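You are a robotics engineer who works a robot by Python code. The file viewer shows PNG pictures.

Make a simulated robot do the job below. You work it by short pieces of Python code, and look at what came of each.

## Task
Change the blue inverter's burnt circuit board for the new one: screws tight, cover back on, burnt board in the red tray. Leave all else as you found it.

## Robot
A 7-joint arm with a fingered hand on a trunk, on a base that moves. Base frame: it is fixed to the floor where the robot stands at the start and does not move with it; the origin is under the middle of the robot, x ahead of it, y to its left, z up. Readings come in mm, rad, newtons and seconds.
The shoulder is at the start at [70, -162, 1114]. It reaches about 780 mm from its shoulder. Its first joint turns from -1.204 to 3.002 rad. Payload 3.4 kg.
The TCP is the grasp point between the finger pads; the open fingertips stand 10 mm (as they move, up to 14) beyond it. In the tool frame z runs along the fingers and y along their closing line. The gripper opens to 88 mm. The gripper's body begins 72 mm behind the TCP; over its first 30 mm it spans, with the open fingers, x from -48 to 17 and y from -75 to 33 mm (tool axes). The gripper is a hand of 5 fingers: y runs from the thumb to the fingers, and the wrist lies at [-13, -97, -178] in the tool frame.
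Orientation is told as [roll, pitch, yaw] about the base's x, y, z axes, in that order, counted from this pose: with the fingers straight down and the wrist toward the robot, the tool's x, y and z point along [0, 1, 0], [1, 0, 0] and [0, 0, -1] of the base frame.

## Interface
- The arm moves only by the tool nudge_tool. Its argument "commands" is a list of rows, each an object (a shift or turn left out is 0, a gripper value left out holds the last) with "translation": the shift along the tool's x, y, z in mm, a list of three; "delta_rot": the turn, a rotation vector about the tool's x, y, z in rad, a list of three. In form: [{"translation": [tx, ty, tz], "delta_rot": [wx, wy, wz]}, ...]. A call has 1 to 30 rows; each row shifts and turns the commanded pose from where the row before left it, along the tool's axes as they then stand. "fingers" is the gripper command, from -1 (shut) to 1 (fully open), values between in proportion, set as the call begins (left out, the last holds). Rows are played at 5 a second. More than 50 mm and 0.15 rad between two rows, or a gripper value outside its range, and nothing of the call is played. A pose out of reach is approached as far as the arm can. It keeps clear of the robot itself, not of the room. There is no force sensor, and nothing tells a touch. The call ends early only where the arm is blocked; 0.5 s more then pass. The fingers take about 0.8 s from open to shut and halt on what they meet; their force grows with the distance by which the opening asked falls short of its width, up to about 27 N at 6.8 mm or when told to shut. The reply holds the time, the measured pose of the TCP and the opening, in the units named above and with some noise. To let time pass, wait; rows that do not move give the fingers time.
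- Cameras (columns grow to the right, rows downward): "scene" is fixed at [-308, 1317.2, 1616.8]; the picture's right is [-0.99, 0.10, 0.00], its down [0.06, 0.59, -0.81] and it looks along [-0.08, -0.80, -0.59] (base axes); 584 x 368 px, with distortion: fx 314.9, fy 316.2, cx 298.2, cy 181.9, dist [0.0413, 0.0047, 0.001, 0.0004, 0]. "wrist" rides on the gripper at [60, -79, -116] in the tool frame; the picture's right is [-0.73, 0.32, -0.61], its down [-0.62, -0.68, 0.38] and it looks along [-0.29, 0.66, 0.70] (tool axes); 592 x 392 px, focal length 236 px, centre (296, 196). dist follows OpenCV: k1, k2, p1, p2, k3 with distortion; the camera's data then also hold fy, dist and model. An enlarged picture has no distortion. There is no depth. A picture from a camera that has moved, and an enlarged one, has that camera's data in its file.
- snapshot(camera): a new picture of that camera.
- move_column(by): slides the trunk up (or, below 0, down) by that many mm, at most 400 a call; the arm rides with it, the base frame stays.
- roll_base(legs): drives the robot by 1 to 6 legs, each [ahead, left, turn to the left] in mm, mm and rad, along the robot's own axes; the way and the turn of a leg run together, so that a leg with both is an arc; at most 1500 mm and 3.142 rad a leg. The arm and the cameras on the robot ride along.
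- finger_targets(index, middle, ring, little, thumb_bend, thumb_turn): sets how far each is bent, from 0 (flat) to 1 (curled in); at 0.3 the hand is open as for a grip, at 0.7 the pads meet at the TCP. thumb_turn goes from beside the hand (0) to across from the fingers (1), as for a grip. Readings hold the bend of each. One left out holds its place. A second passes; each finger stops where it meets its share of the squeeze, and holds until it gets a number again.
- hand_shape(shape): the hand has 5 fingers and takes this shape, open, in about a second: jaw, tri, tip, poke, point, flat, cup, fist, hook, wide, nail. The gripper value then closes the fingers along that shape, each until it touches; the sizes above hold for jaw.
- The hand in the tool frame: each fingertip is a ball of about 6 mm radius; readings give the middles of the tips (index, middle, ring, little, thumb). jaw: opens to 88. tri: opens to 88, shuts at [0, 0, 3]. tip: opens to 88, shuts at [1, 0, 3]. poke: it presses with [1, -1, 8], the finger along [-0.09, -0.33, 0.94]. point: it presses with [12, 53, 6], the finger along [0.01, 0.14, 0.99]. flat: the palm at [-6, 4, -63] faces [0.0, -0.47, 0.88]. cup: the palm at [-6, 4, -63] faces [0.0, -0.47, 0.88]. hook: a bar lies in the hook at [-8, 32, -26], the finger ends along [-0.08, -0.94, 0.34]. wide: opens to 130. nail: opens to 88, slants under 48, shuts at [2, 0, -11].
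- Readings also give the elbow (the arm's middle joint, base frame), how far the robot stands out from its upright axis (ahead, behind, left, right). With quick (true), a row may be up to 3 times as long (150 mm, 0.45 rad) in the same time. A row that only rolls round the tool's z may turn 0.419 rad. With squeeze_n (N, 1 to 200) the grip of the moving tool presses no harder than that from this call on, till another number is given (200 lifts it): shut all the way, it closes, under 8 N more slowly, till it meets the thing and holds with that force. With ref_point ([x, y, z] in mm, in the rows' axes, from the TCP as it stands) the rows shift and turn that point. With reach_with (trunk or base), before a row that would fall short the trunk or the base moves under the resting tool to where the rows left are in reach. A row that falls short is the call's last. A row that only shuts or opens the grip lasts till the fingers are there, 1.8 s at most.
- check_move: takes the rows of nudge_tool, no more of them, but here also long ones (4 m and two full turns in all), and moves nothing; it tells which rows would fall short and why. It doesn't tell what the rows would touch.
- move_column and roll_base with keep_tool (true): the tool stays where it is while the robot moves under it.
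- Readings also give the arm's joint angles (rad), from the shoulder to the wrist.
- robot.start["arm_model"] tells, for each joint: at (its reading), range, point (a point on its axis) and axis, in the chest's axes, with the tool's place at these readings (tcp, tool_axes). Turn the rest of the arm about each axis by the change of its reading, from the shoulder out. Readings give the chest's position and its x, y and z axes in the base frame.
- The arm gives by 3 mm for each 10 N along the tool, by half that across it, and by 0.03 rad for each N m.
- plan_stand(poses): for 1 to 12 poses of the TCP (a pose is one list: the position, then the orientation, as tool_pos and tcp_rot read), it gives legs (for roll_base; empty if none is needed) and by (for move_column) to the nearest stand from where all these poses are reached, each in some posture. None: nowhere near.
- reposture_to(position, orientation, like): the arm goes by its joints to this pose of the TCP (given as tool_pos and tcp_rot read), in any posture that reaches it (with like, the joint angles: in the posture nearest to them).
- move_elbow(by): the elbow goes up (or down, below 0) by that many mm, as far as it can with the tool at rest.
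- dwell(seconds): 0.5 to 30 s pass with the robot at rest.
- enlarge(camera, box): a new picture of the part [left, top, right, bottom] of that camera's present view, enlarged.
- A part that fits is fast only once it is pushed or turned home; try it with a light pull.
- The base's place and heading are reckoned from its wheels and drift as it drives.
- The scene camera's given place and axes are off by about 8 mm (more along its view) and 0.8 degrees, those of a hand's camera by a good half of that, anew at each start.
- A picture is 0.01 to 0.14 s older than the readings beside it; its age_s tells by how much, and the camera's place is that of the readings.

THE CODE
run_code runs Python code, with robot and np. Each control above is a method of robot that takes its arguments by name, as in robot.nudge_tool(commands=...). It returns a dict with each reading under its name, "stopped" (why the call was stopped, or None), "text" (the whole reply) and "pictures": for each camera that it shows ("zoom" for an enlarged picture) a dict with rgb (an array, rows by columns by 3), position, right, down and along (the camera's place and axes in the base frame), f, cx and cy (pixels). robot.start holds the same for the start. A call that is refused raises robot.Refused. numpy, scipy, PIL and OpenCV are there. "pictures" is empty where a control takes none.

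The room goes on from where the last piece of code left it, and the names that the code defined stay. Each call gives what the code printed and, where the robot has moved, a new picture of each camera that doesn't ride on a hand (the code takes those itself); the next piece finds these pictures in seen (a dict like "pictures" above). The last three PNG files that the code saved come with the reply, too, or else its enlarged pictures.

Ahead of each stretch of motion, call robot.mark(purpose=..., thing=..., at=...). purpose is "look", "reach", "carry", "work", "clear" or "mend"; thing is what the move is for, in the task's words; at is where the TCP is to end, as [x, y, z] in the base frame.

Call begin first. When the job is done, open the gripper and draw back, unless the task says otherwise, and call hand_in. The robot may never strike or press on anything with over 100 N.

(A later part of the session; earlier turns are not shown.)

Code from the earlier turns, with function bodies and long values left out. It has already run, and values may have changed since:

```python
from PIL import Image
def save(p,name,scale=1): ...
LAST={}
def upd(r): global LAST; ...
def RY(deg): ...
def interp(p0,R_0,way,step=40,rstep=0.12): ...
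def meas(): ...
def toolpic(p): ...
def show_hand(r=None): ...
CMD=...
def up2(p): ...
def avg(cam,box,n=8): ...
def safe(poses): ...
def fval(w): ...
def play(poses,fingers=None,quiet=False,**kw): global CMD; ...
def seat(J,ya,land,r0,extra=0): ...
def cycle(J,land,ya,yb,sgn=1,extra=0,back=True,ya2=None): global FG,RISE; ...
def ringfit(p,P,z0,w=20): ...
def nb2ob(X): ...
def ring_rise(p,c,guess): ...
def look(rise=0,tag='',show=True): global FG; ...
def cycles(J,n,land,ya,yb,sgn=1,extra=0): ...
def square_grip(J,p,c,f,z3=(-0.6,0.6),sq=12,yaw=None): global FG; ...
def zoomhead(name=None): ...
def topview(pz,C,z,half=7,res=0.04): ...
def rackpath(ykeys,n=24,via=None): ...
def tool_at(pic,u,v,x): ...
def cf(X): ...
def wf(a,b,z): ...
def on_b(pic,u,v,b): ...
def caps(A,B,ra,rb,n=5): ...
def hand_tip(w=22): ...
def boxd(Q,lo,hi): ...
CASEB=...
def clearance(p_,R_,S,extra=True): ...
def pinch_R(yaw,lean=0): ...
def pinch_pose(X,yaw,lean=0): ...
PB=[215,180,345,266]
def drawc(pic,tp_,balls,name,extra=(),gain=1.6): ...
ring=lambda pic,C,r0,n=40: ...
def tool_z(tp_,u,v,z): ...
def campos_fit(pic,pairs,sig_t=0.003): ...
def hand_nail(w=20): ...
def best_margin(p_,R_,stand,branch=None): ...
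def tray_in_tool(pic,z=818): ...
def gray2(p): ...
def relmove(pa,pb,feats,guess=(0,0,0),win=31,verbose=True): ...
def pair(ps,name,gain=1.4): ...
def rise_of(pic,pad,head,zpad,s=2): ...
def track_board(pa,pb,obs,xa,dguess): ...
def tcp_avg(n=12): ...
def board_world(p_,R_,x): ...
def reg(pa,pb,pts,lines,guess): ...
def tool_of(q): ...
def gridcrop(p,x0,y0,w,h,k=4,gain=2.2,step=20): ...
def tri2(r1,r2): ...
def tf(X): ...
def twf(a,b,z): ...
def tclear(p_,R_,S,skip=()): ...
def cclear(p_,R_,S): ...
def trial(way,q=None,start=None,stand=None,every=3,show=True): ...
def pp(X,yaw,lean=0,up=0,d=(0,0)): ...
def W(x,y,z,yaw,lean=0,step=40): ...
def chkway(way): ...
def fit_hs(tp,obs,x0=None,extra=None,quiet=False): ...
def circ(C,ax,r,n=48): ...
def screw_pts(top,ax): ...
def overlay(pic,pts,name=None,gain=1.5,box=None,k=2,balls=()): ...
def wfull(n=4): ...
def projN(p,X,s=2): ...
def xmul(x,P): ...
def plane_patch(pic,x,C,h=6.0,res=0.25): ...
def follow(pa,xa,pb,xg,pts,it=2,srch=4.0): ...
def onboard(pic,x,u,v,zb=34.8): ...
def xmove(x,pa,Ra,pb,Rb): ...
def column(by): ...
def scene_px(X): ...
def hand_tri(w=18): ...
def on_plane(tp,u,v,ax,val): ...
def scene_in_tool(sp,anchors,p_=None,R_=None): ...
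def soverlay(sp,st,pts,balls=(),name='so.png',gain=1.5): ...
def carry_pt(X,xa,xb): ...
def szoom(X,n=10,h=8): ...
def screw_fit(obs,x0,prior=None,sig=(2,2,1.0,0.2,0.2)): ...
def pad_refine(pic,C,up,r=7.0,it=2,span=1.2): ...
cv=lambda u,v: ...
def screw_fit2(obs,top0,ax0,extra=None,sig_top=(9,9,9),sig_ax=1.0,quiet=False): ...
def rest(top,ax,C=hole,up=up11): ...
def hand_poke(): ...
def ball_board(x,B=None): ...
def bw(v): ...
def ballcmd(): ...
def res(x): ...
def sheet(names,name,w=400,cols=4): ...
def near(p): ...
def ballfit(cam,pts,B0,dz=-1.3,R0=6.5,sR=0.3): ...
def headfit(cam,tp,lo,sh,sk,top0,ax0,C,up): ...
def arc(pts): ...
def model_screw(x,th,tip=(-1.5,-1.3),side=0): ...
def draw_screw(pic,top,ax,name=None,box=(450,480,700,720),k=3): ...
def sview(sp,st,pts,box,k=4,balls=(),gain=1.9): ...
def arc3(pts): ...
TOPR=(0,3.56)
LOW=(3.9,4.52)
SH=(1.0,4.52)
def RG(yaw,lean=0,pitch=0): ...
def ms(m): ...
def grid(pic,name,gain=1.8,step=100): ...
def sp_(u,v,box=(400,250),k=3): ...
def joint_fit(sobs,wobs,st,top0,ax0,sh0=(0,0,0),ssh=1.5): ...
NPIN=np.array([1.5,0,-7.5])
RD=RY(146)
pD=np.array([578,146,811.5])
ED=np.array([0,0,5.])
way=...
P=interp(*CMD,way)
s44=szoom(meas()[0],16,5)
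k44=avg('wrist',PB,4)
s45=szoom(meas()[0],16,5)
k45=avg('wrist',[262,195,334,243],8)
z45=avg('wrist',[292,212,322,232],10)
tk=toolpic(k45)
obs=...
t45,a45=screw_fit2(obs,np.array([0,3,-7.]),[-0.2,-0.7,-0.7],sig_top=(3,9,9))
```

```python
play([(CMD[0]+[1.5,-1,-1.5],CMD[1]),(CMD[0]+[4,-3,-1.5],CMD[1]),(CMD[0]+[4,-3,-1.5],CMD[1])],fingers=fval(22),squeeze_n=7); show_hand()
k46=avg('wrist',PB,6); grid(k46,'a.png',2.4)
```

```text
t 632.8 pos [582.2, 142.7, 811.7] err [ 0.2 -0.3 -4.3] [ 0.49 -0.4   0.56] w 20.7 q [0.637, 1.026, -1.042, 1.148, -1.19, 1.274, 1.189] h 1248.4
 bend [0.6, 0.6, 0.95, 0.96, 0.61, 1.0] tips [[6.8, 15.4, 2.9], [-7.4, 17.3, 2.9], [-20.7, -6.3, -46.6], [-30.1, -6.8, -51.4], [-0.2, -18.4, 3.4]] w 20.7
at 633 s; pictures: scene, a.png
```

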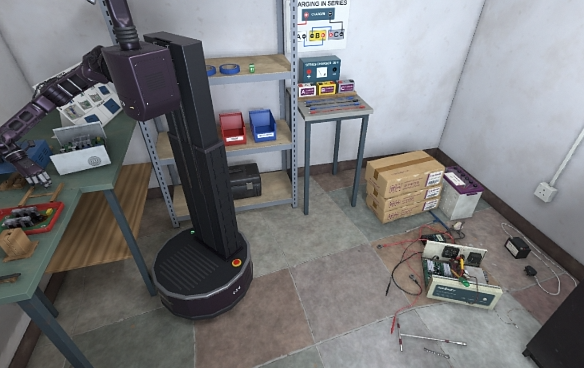

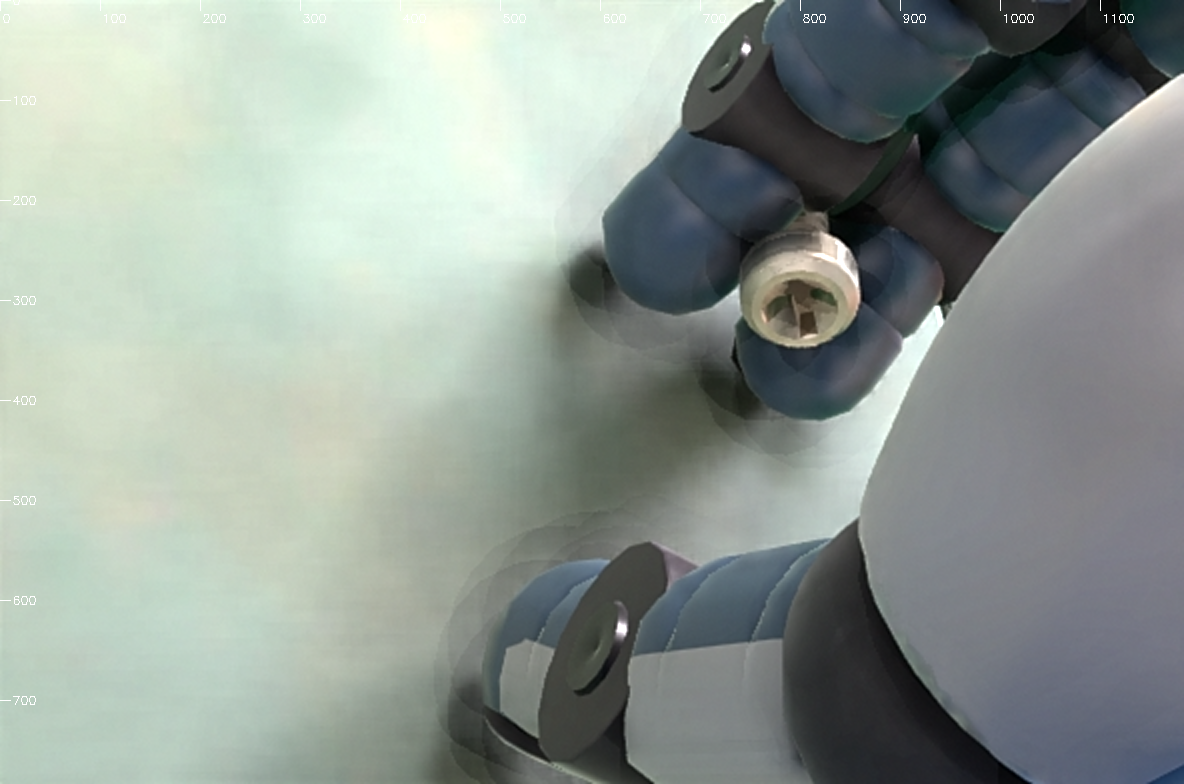

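```python
upd(robot.finger_targets(middle=0.44)); show_hand(); print(LAST['time_s'])
k47=avg('wrist',[215,150,365,250],6); grid(k47,'a.png',2.2)
```

```text
bend [0.6, 0.51, 0.95, 0.96, 0.6, 1.0] tips [[6.6, 16.9, 3.2], [-8.3, 27.3, 4.1], [-20.7, -6.3, -46.6], [-30.1, -6.8, -51.4], [-0.2, -18.4, 3.4]] w 20.5
634.1
at 634 s; pictures: scene, a.png
```

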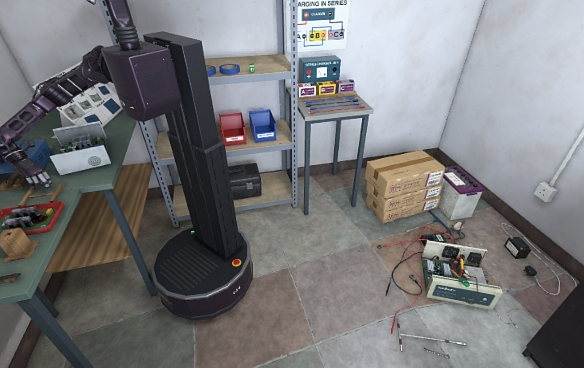

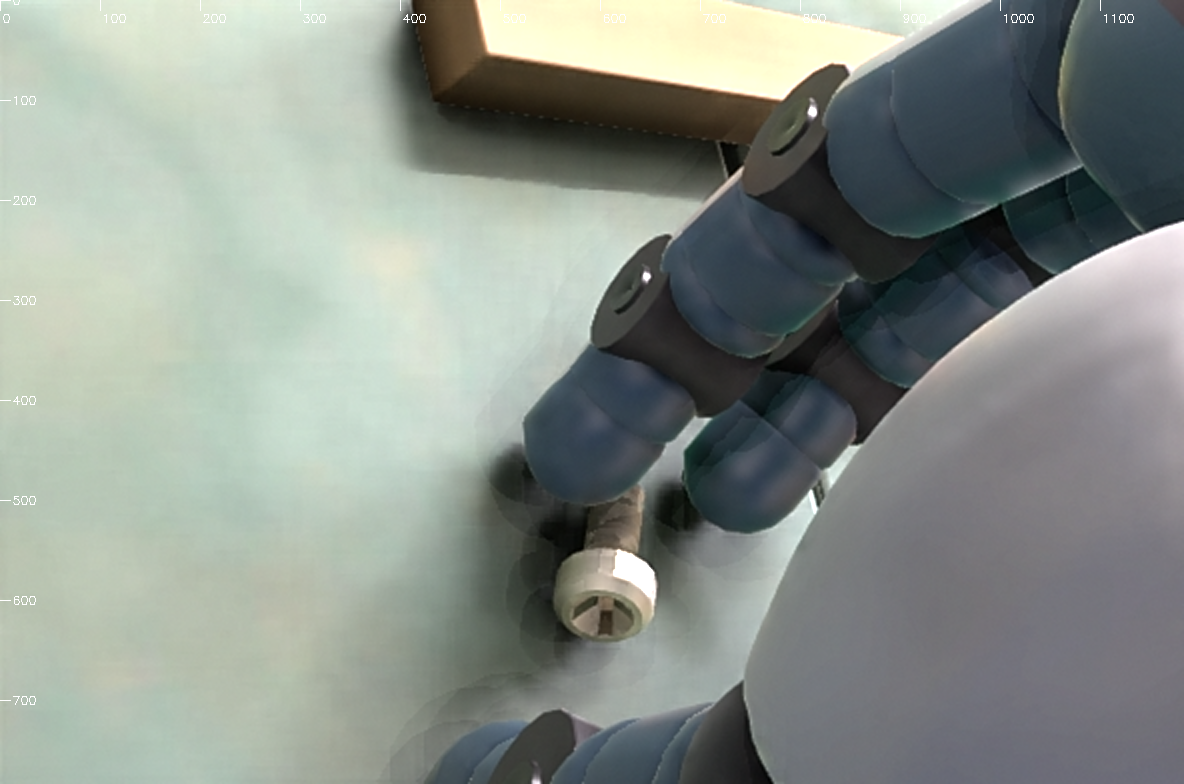

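```python
z47=avg('wrist',[272,203,314,237],10); grid(z47,'a.png',2.0)
s47=szoom((574,148,803),16,5); Image.fromarray(np.clip(up2(s47)*1.6,0,255).astype(np.uint8)).save('b.png')
```

```text
at 634 s; pictures: a.png, b.png
```

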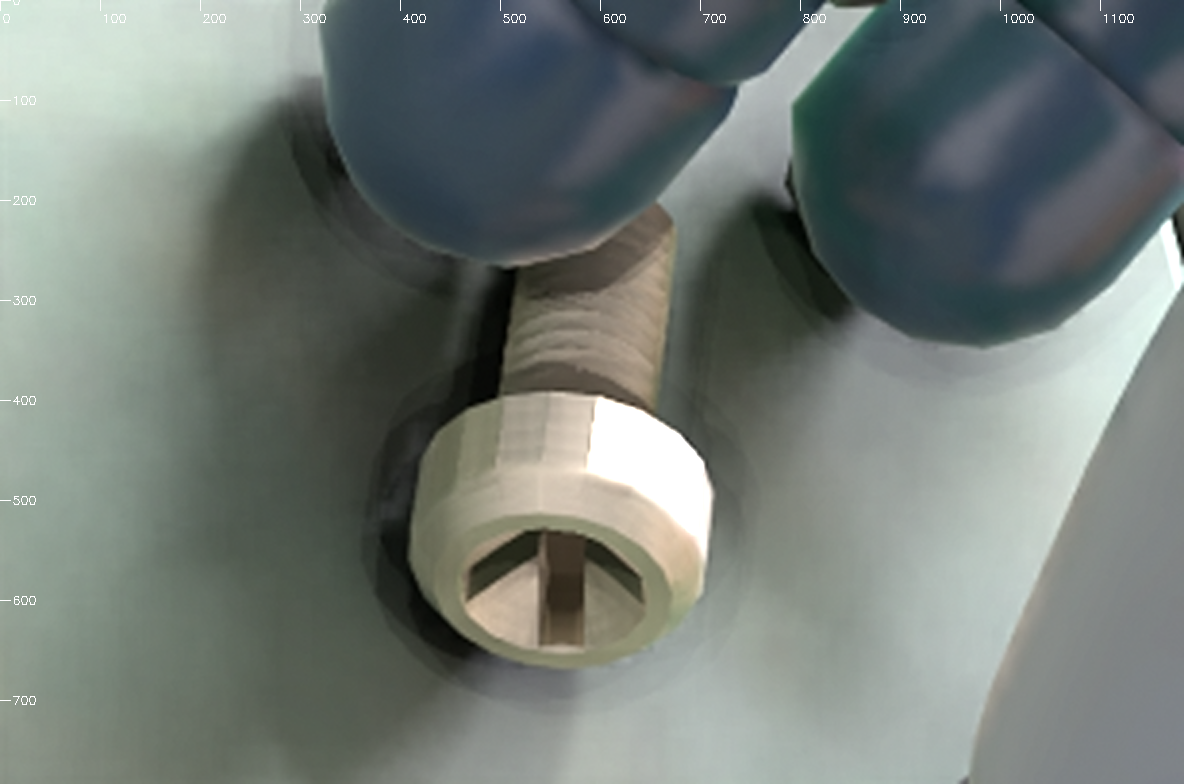

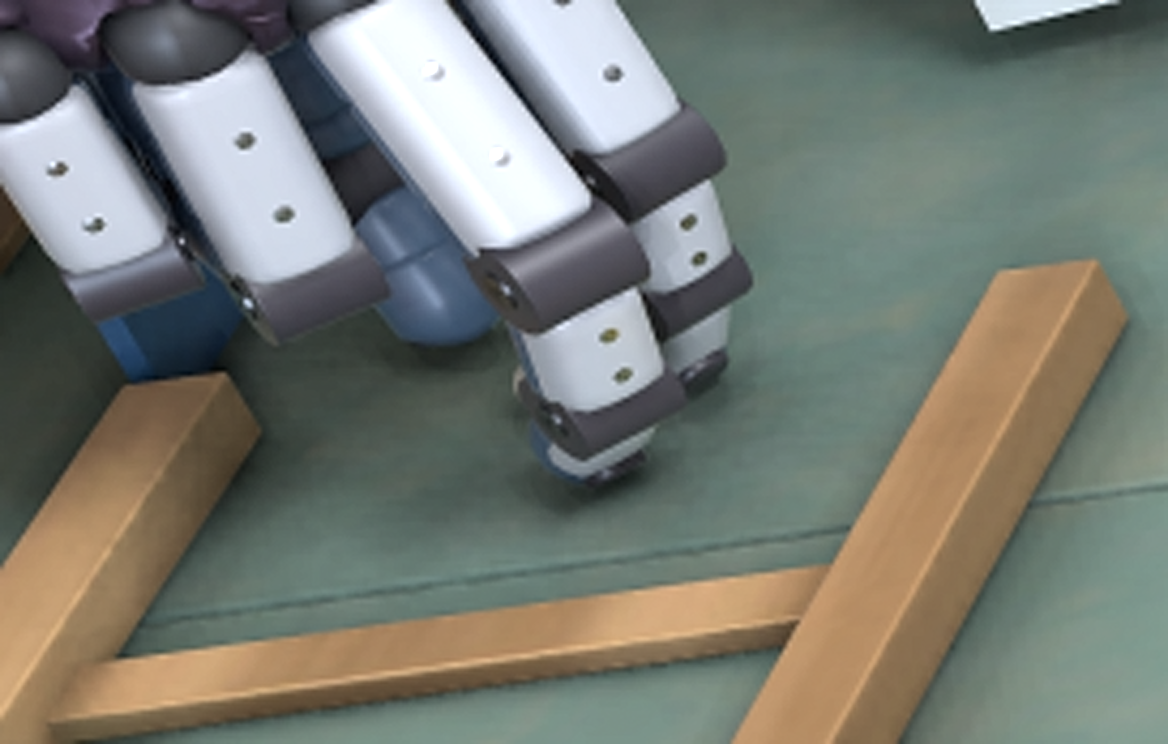

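```python
tk=toolpic(z47); p_,R_=meas(); up=R_.T@[0,0,1]
obs=[(tk,TOPR,p,1.5) for p in [(550,513),(615,528),(660,570),(668,600),(650,642),(570,669),(490,655),(447,610),(455,555),(495,523)]]+[(tk,LOW,p,1.5) for p in [(552,392),(620,400),(680,432),(713,492),(470,408),(425,452)]]+[(tk,SH,p,2) for p in [(408,545),(704,590),(540,472),(600,478)]]+[(tk,'shank',p,0.07*34) for p in [(499,395),(517,270),(657,412),(675,240)]]
tC,aC=screw_fit2(obs,np.array([0,4,6.]),[0,-0.98,-0.17])
TW=p_+R_@tC; AW=R_@aC; print(TW,AW,'elev',np.degrees(np.arcsin(AW[2])),'rim z',(p_+circ(tC-aC*3.9,aC,4.52)@R_.T)[:,2].min(),'tip az',np.degrees(np.arctan2(-AW[1],-AW[0])))
tC,aC=screw_fit2(obs,np.array([0,4,6.]),[0,-0.98,-0.17],lambda t,a:[((p_+circ(t-a*3.9,a,4.52)@R_.T)[:,2].min()-800.3)/0.5])
TW=p_+R_@tC; AW=R_@aC; print(TW,AW,'elev',np.degrees(np.arcsin(AW[2])),'rim z',(p_+circ(tC-aC*3.9,aC,4.52)@R_.T)[:,2].min(),'tip az',np.degrees(np.arctan2(-AW[1],-AW[0])))
```

```text
top [-0.48  3.38  3.22] axis [-0.16 -0.96 -0.21] tip [ 2.02 18.6   6.56] res [-1.2 -1.2  2.4  3.4  0.6 -0.7 -2.7  1.9  5.4  1.1 -1.2 -2.8 -2.4  0.5 -2.  -0.6 -0.5  0.9  2.3  1.5 -0.9 -1.4 -0.2 -0.3 -0.1 -0.1 -0.3 -0.1  0.1]
[579.67 144.79 808.48] [ 0.89 -0.4   0.22] elev 12.43713789965714 rim z 803.2303759317385 tip az 155.7794309055816
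top [-1.    4.23  4.36] axis [-0.15 -0.96 -0.22] tip [ 1.43 19.43  7.82] res [-0.7 -0.7  2.3  2.8 -0.1 -1.2 -3.2  1.1  5.   1.3 -1.8 -3.4 -3.2 -0.5 -2.8 -1.7 -1.2  0.2  2.4  1.7 -0.6 -1.1  0.1  0.1 -0.1  0.  -0.2 -0.1  0.1  3.5]
[579.26 145.7  807.34] [ 0.89 -0.4   0.22] elev 12.853031065762423 rim z 802.0701867138351 tip az 155.50256329009662
at 634 s; pictures: none, as the robot has not moved
```

```python
XP=np.array([571.0,150.3,803.8]); RP=RG(65.5,8,0); pP=XP-RP@NPIN
print(pP,clearance(pP,RP,hand_nail(20))[:4])
robot.mark(purpose='reach',thing='screw',at=[float(v) for v in pP])
ED=np.array([-1,1,5.])
way=[(CMD[0]+[0,0,14],CMD[1]),(np.array([576,148,850.]),RG(120,3,0)),(pP+ED+[0,0,42],RP)]
P=interp(*CMD,way,rstep=0.14); safe(P)
print([clearance(p2-[0,0,5],R2,hand_tri(30))[:2] for p2,R2 in P[1::3]])
play(P,fingers=fval(24))
upd(robot.hand_shape(shape='nail')); show_hand()
play([(pP+ED+[0,0,42],RP)]*2+[(pP+ED+[0,0,z_],RP) for z_ in (36,28,22)],fingers=fval(17),squeeze_n=7); show_hand()
w48=wfull(3); k48=avg('wrist',PB,8); grid(k48,'a.png',2.0)
s48=szoom((574,148,812),16,5); Image.fromarray(np.clip(up2(s48)*1.6,0,255).astype(np.uint8)).save('b.png')
```

```text
[573.3  149.25 796.58] [(-7.8, 'lpanel'), (1.3, 'bench'), (16.5, 'cover'), (24.6, 'trafo')]
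[[(20.9, 'bench'), (23.6, 'cover')], [(24.2, 'cover'), (35.6, 'bench')], [(21.0, 'cover'), (32.4, 'bench')], [(20.2, 'cover'), (27.5, 'lpanel')]]
t 637.9 pos [572.2, 147.8, 839.3] err [-0.1  -2.45 -4.28] [ 0.23 -0.75  0.67] w 24.4 q [-0.291, 0.813, 0.028, 1.944, -2.433, 0.897, 3.014] h 1249.1
 bend [0.32, 0.91, 0.95, 0.96, 0.36, 0.98] tips [[1.2, 48.6, 1.7], [-6.5, -2.9, -37.4], [-20.7, -6.3, -46.6], [-30.1, -6.8, -51.4], [-0.5, -47.6, 1.7]] w 75.6
t 642.3 pos [572.2, 150.1, 817.9] err [-0.1  -0.15 -5.68] [ 0.23 -0.75  0.79] w 17.7 q [-0.276, 0.703, 0.065, 1.883, -2.443, 0.908, 2.889] h 1248.9
 bend [0.72, 0.93, 0.95, 0.96, 0.5, 1.0] tips [[2.6, 14.5, -10.7], [-7.0, -2.7, -38.5], [-21.0, -6.9, -45.7], [-30.9, -6.9, -51.8], [1.9, -15.3, -11.2]] w 17.7
at 642 s; pictures: scene, a.png, b.png
```

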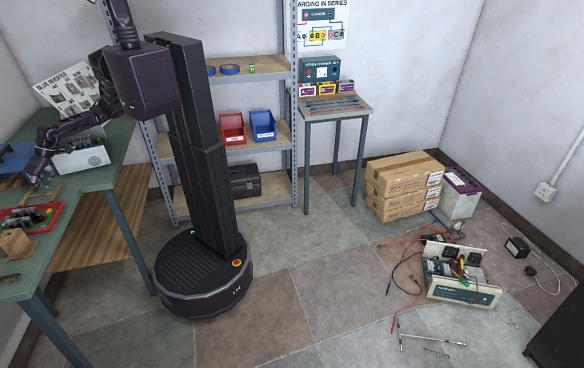

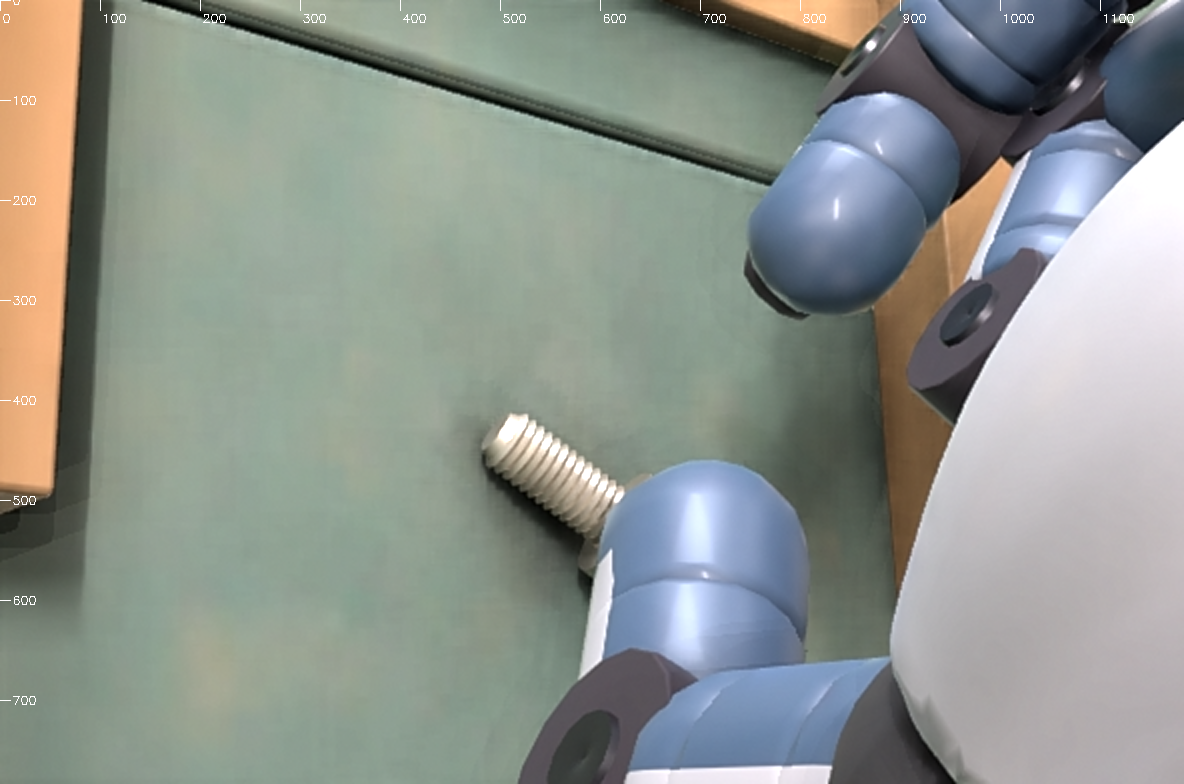

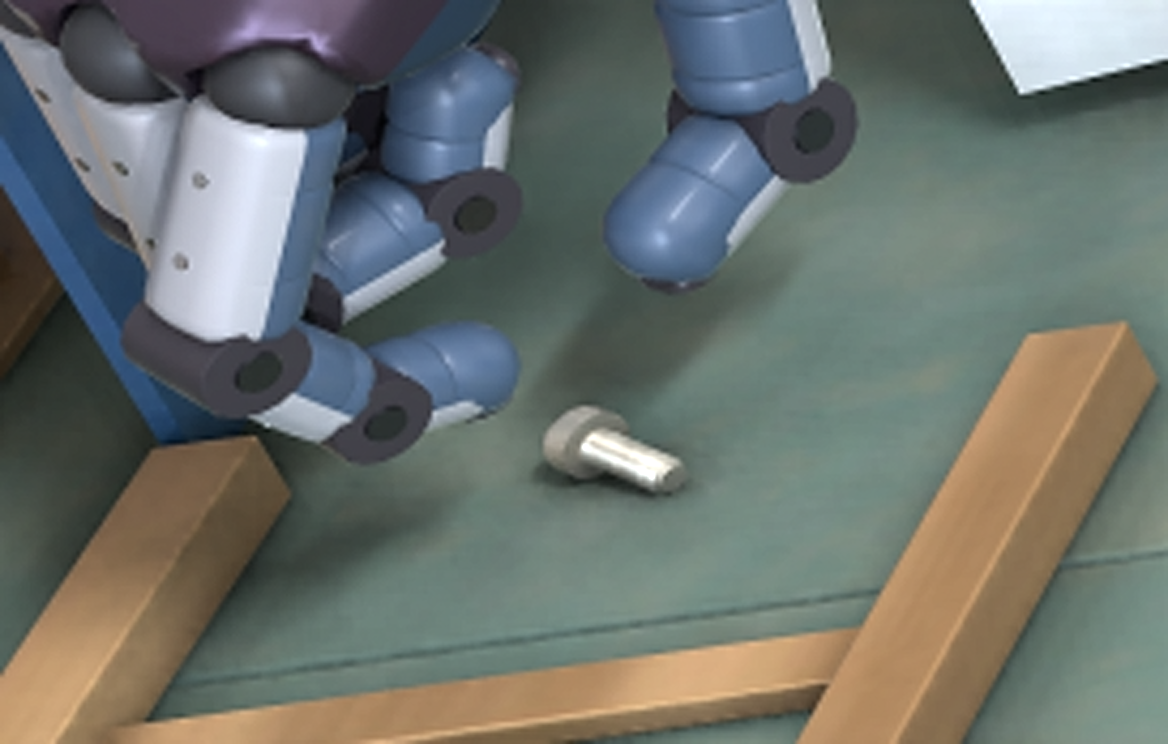

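```python
p_,R_=meas(); S_=hand_nail(17); Wd=pP+S_[:,:3]@RP.T; dd=boxd(cf(Wd),*CASEB['lpanel'])-S_[:,3]; i=np.argsort(dd)[:4]; print(S_[i],dd[i])
s49=avg('scene',[10,105,130,185],8); st=scene_in_tool(s49,[])
im=sview(s49,st,[R_.T@(wf(a,-160,902)-p_) for a in range(-164,30,4)],(0,0,1168,736),1,[(s[:3],s[3]) for s in S_[-8:]],1.3); Image.fromarray(im).save('b.png')
z48=avg('wrist',[258,212,300,240],10); grid(z48,'a.png',1.8)
```

```text
[[ -13.    -55.   -128.     42.  ]
 [ -13.    -69.   -144.67   43.  ]
 [ -13.    -83.   -161.33   44.  ]
 [ -35.    -40.   -103.     16.  ]] [-7.83  0.26 12.95 15.25]
at 642 s; pictures: b.png, a.png
```

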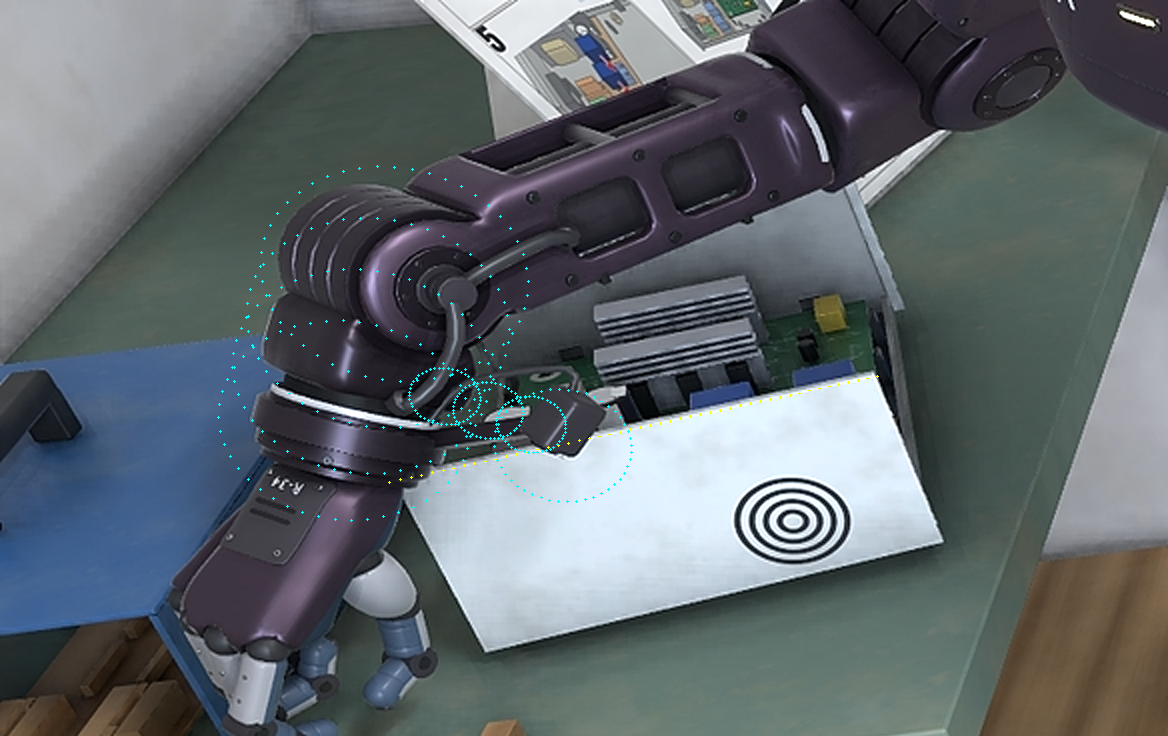

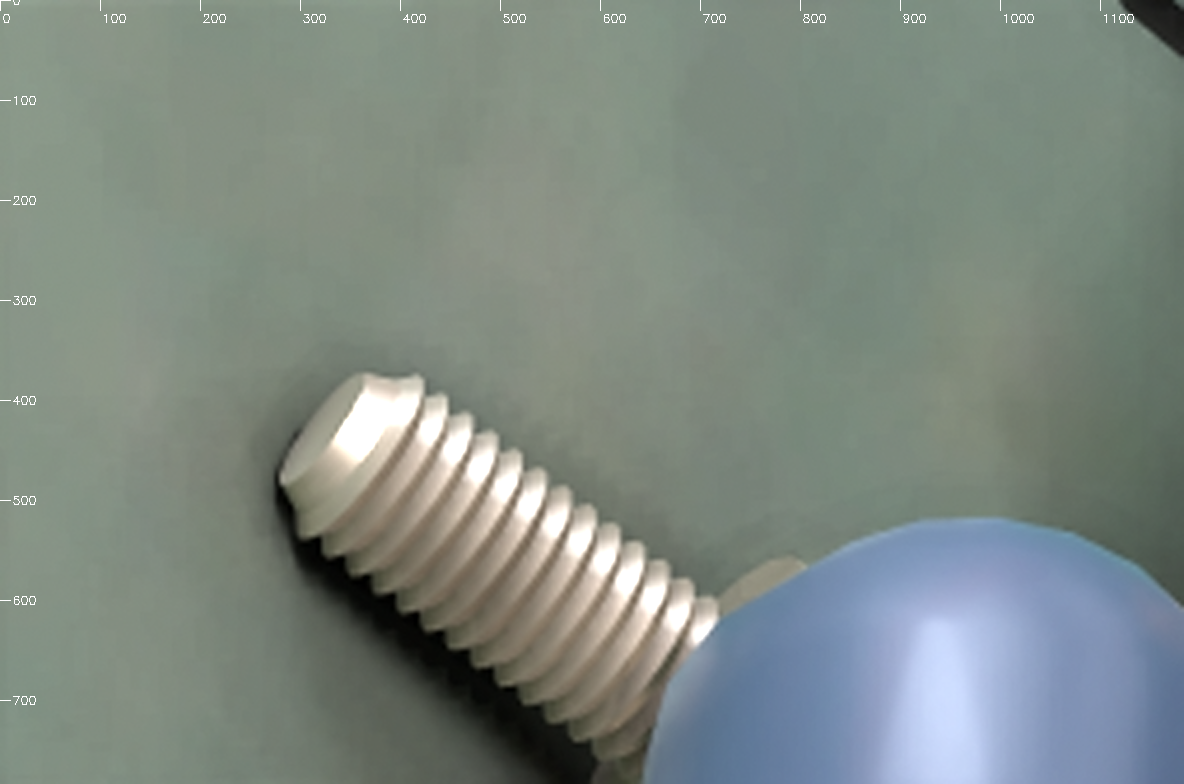

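```python
FT=np.array(LAST['fingertips']); tk=toolpic(k48); tz=toolpic(z48)
oi=ballfit(tk,[(749,235),(758,272),(790,302),(835,314),(875,298),(765,195)],FT[0],R0=5.7)
ot=ballfit(tk,[(605,525),(640,482),(680,464),(720,461),(765,478),(800,520),(808,560)],FT[4],R0=7.1)
BI=FT[0]+[oi[0],oi[1],-1.3]; BT=FT[4]+[ot[0],ot[1],-1.3]; print(BI,BT)
st=scene_in_tool(s48,[(BI,(470,368)),(BT,(667,229))])
Image.fromarray(sview(s48,st,[],(380,150,780,520),3,[(BI,5.7),(BT,7.2)],1.6)).save('b.png')
```

```text
off [ 1.09 -0.15  5.63] res [ 2.5  1.2 -3.   0.5  0.7 -1.9 -0.2]
off [0.8  0.19 6.86] res [ 1.2 -0.7 -1.9  0.   1.7  1.4 -1.9 -0.8]
[  3.69  14.35 -12.  ] [  2.7  -15.11 -12.5 ]
anchor shifts [[0.11, 0.53, 0.51], [0.52, 0.5, 1.01]]
at 642 s; pictures: b.png
```

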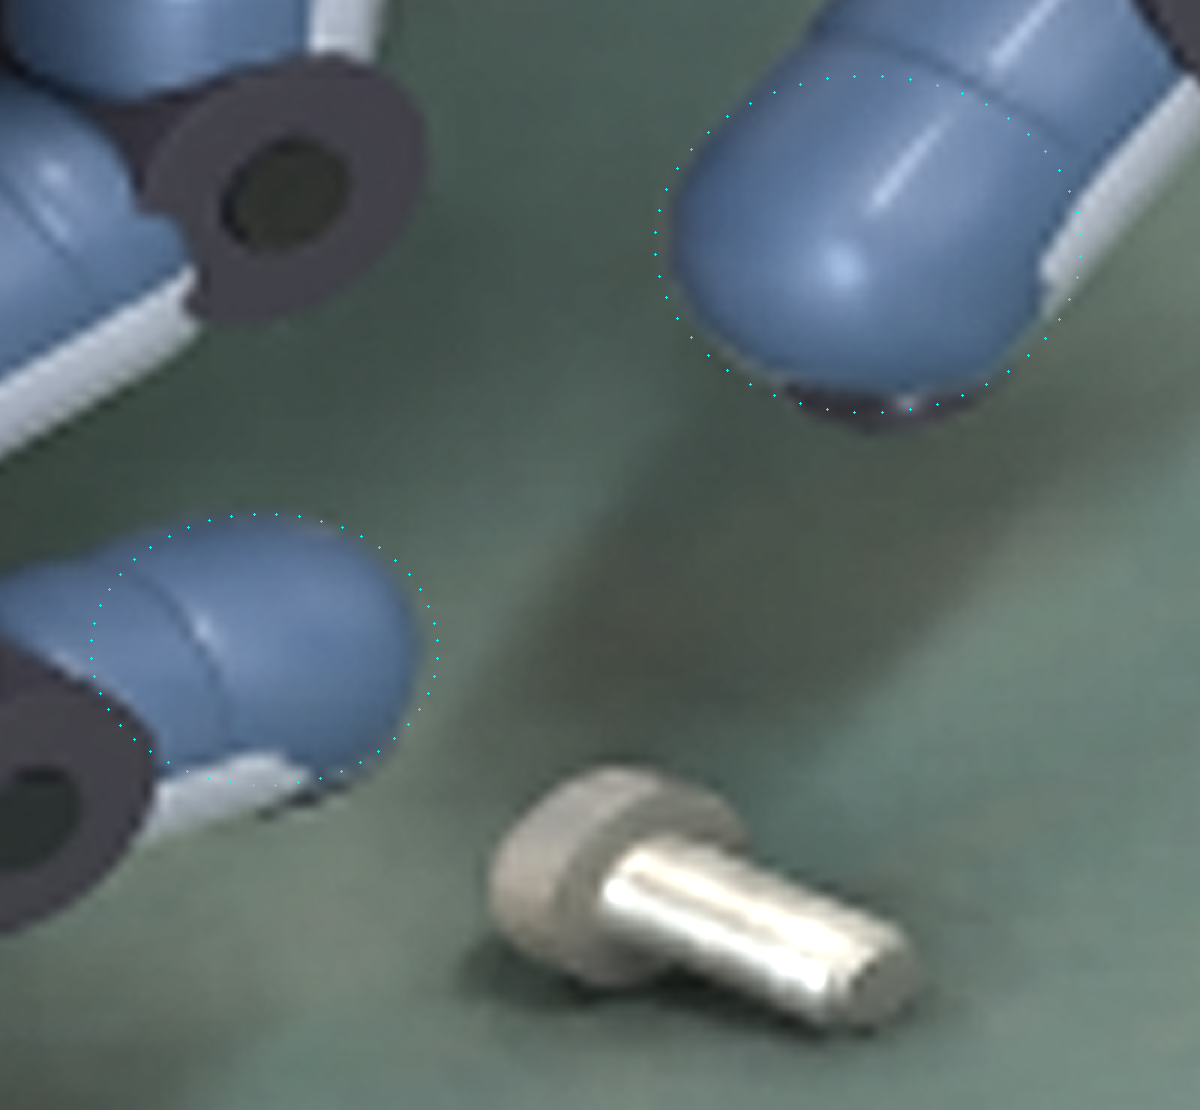

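```python
st=scene_in_tool(s48,[(BI,(464.5,366)),(BT,(669,228.5))]); bx=(380,150)
sobs=[((15.78,0),sp_(876,985,bx),0.25),((3.9,0),sp_(652,880,bx),0.3)]+[('shank',sp_(*p,bx),0.15) for p in [(690,840),(880,920),(615,925),(800,1015)]]+[(LOW,sp_(*p,bx),0.2) for p in [(745,825),(690,781),(560,900),(600,985)]]
wobs=[(tz,(15.78,0),(322,430),0.08),(tz,LOW,(785,558),0.1),(tz,LOW,(592,780),0.1)]+[(tz,'shank',p,0.06) for p in [(420,378),(548,470),(692,580),(301,537),(445,648),(598,758)]]
t48,a48,q48=joint_fit(sobs,wobs,st,np.array([-6,0,13.]),[-1,0,0],ssh=0.4)
p_,R_=meas(); TW=p_+R_@t48; AW=R_@a48; print(TW,AW,'rim z',(p_+circ(t48-a48*3.9,a48,4.52)@R_.T)[:,2].min(),'tip az',np.degrees(np.arctan2(-AW[1],-AW[0])))
overlay(k48,screw_pts(t48,a48),'a.png',1.8,(400,300,850,700),2)
Image.fromarray(sview(s48,q48,screw_pts(t48,a48),(480,350,780,520),4,[],1.6)).save('b.png')
```

```text
anchor shifts [[0.53, 0.29, 0.85], [0.41, 0.68, 1.01]]
top [-5.5   0.18 13.35] ax [-1.   -0.03 -0.08] tip [10.23  0.61 14.55] shift [ 0.18 -0.09] res [ 1.4  0.3  0.   0.6 -1.8 -0.5 -2.2 -0.5 -1.1  1.2 -2.   1.4  0.6  0.1 -0.6 -0.3 -0.5  0.8  0.1 -0.7  0.8 -0.2  0.5 -0.2  0.1  0.   0. ]
[579.12 147.38 805.53] [ 0.88 -0.42  0.22] rim z 800.2553541012411 tip az 154.58570580186142
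at 642 s; pictures: a.png, b.png
```

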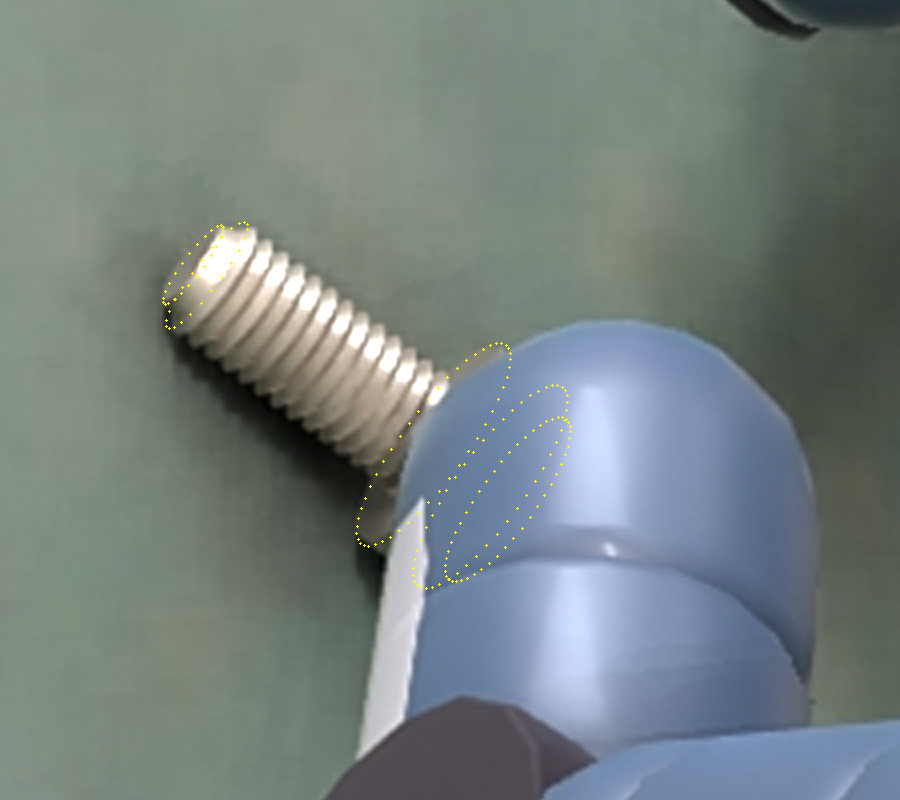

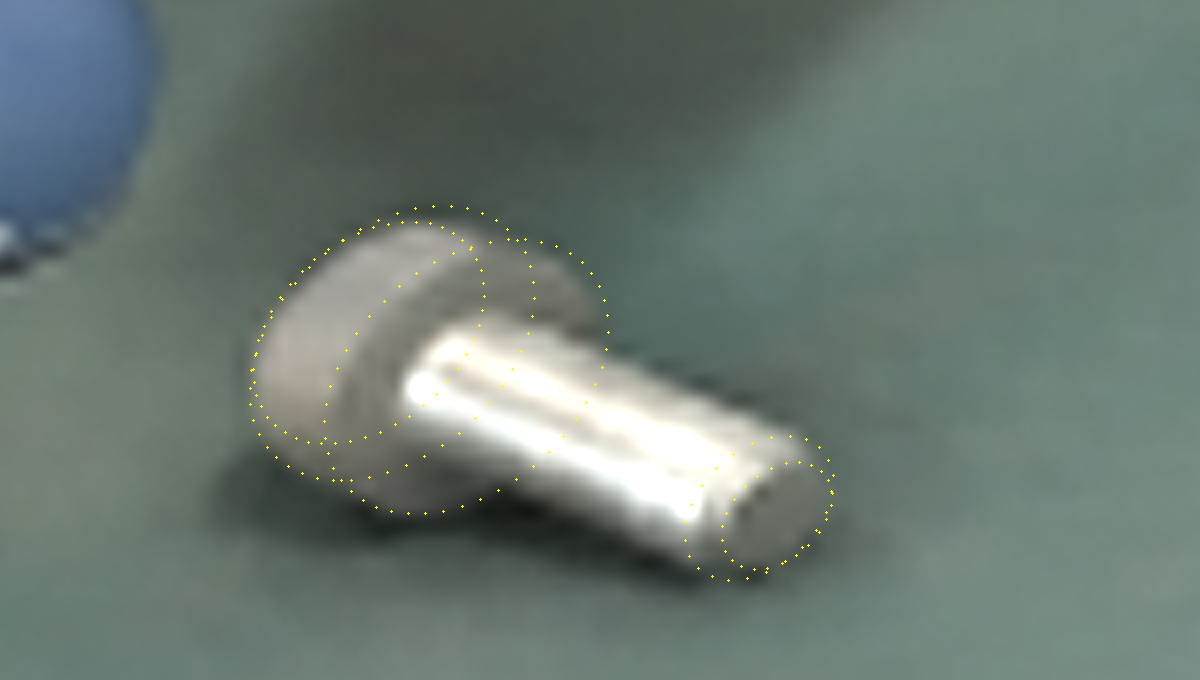

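```python
NPIN=np.array([3.2,0.2,-8.0]); XP=TW-AW*8.7; RP=RG(59.5,11,-0.5)
p_,R_=meas(); dR=R_@CMD[1].T; Rreal=dR@RP; pP=XP-Rreal@NPIN; err=p_-CMD[0]
S2=hand_nail(17); S2[-8:-4,3]-=9; print(pP,clearance(pP,RP,S2)[:3],err)
P=[(pP-err+[0,0,12],RP),(pP-err+[0,0,4],RP)]; P=interp(*CMD,P,step=8); safe(P); play(P)
pb,Rb=meas(); print('pinch point in tool',Rb.T@(XP-pb)); show_hand()
k49=avg('wrist',PB,6); tq=Rb.T@(TW-pb); aq=Rb.T@AW
overlay(k49,screw_pts(tq,aq),'a.png',1.8,(500,150,950,600),2,[(BI,5.5),(BT,6.7)])
s49=szoom((574,148,812),16,5); st=scene_in_tool(s49,[]); st['position']=st['position']+np.array([0.5,0.5,0.9])
Image.fromarray(sview(s49,st,screw_pts(tq,aq),(380,250,780,560),3,[(BI,5.5),(BT,6.7)],1.6)).save('b.png')
```

```text
[575.48 148.5  796.38] [(0.7, 'bench'), (8.4, 'lpanel'), (14.6, 'cover')] [-0.1  -0.15 -5.68]
t 643.2 pos [574.9, 146.5, 801.0] err [-0.68 -2.15 -5.06] [ 0.62 -0.49  0.54] w 17.7 q [-0.262, 0.532, 0.133, 1.862, -2.627, 0.953, 2.878] h 1249.4
pinch point in tool [ 4.64  2.21 -3.52]
 bend [0.72, 0.93, 0.95, 0.96, 0.5, 1.0] tips [[2.6, 14.5, -10.7], [-7.0, -2.7, -38.5], [-21.0, -6.9, -45.7], [-30.9, -6.9, -51.8], [1.9, -15.3, -11.2]] w 17.7
at 643 s; pictures: scene, a.png, b.png
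```

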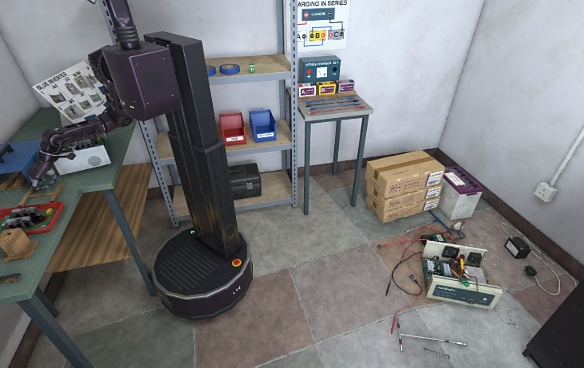

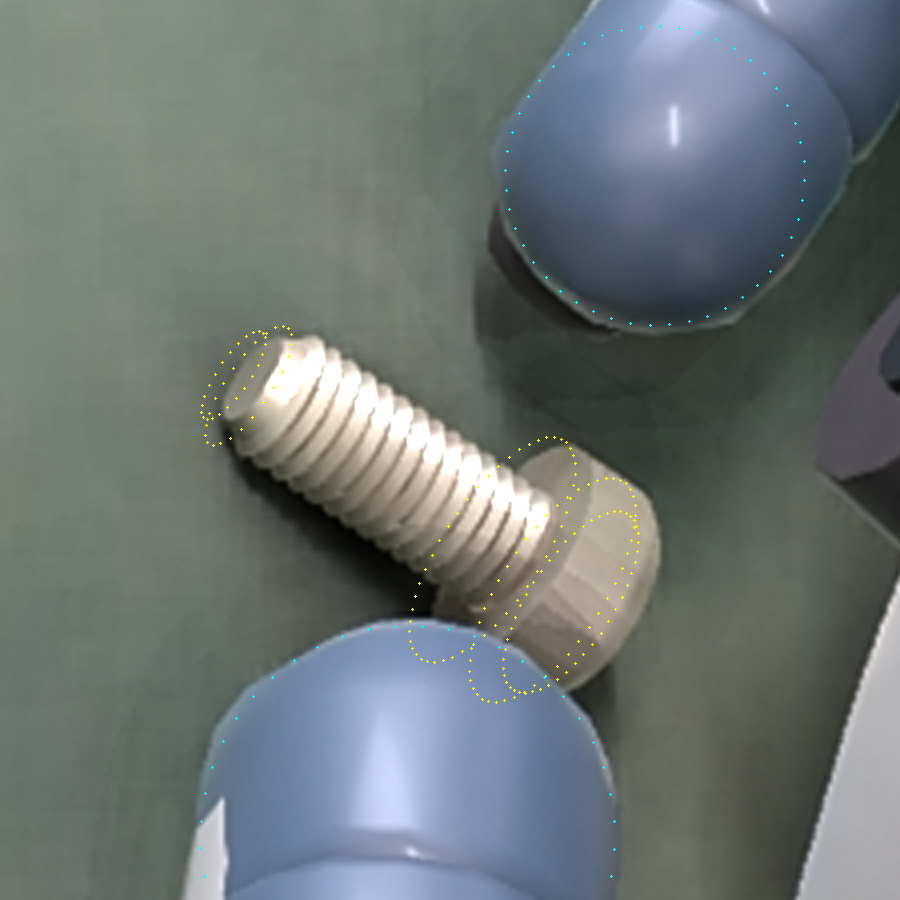

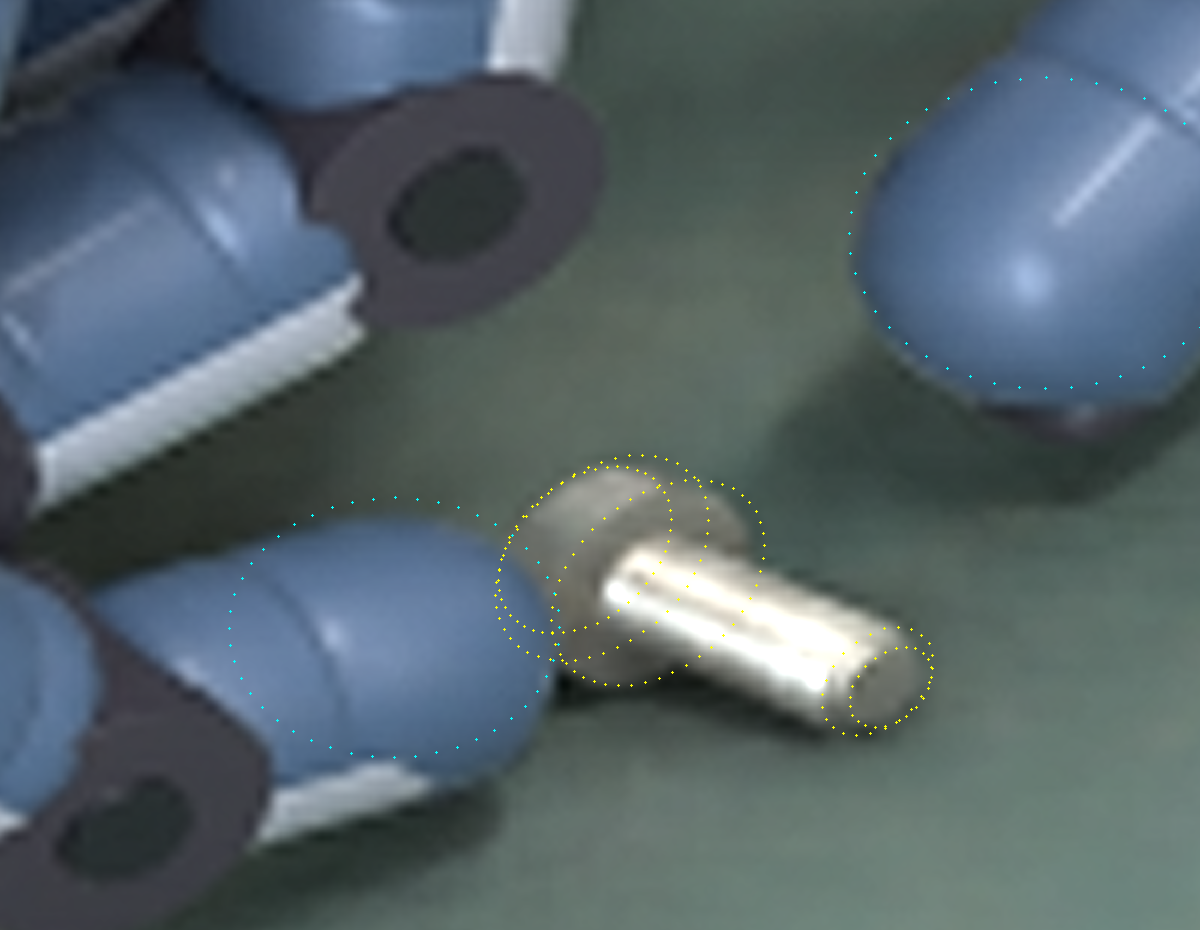

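```python
pa,Ra=meas(); d=Ra@np.array([0.8,2.0,3.8])+[0,0,-0.8]; print(d)
play([(CMD[0]+d*[1,1,0.5],CMD[1]),(CMD[0]+d,CMD[1])]); show_hand()
pb,Rb=meas(); print('pinch point in tool',Rb.T@(XP-pb))
k50=avg('wrist',PB,6); tq=Rb.T@(TW-pb)+[-0.7,0,-0.6]; aq=Rb.T@AW
overlay(k50,screw_pts(tq,aq),'a.png',1.8,(500,150,950,600),2,[(BI,5.5),(BT,6.7)])
s50=szoom((574,148,812),16,5); st=scene_in_tool(s50,[]); st['position']=st['position']+np.array([0.5,0.5,0.1])
Image.fromarray(sview(s50,st,screw_pts(tq,aq),(380,250,780,560),3,[(BI,5.5),(BT,6.7)],1.6)).save('b.png')
```

```text
[ 0.96  1.77 -4.67]
t 643.9 pos [576.7, 150.8, 796.6] err [ 0.15  0.37 -4.79] [ 0.62 -0.49  0.54] w 17.7 q [-0.239, 0.485, 0.157, 1.84, -2.63, 0.967, 2.82] h 1251.0
 bend [0.72, 0.93, 0.95, 0.96, 0.5, 1.0] tips [[2.6, 14.5, -10.7], [-7.0, -2.7, -38.5], [-21.0, -6.9, -45.7], [-30.9, -6.9, -51.8], [1.9, -15.3, -11.2]] w 17.7
pinch point in tool [ 3.21 -2.39 -7.75]
at 644 s; pictures: scene, a.png, b.png
```

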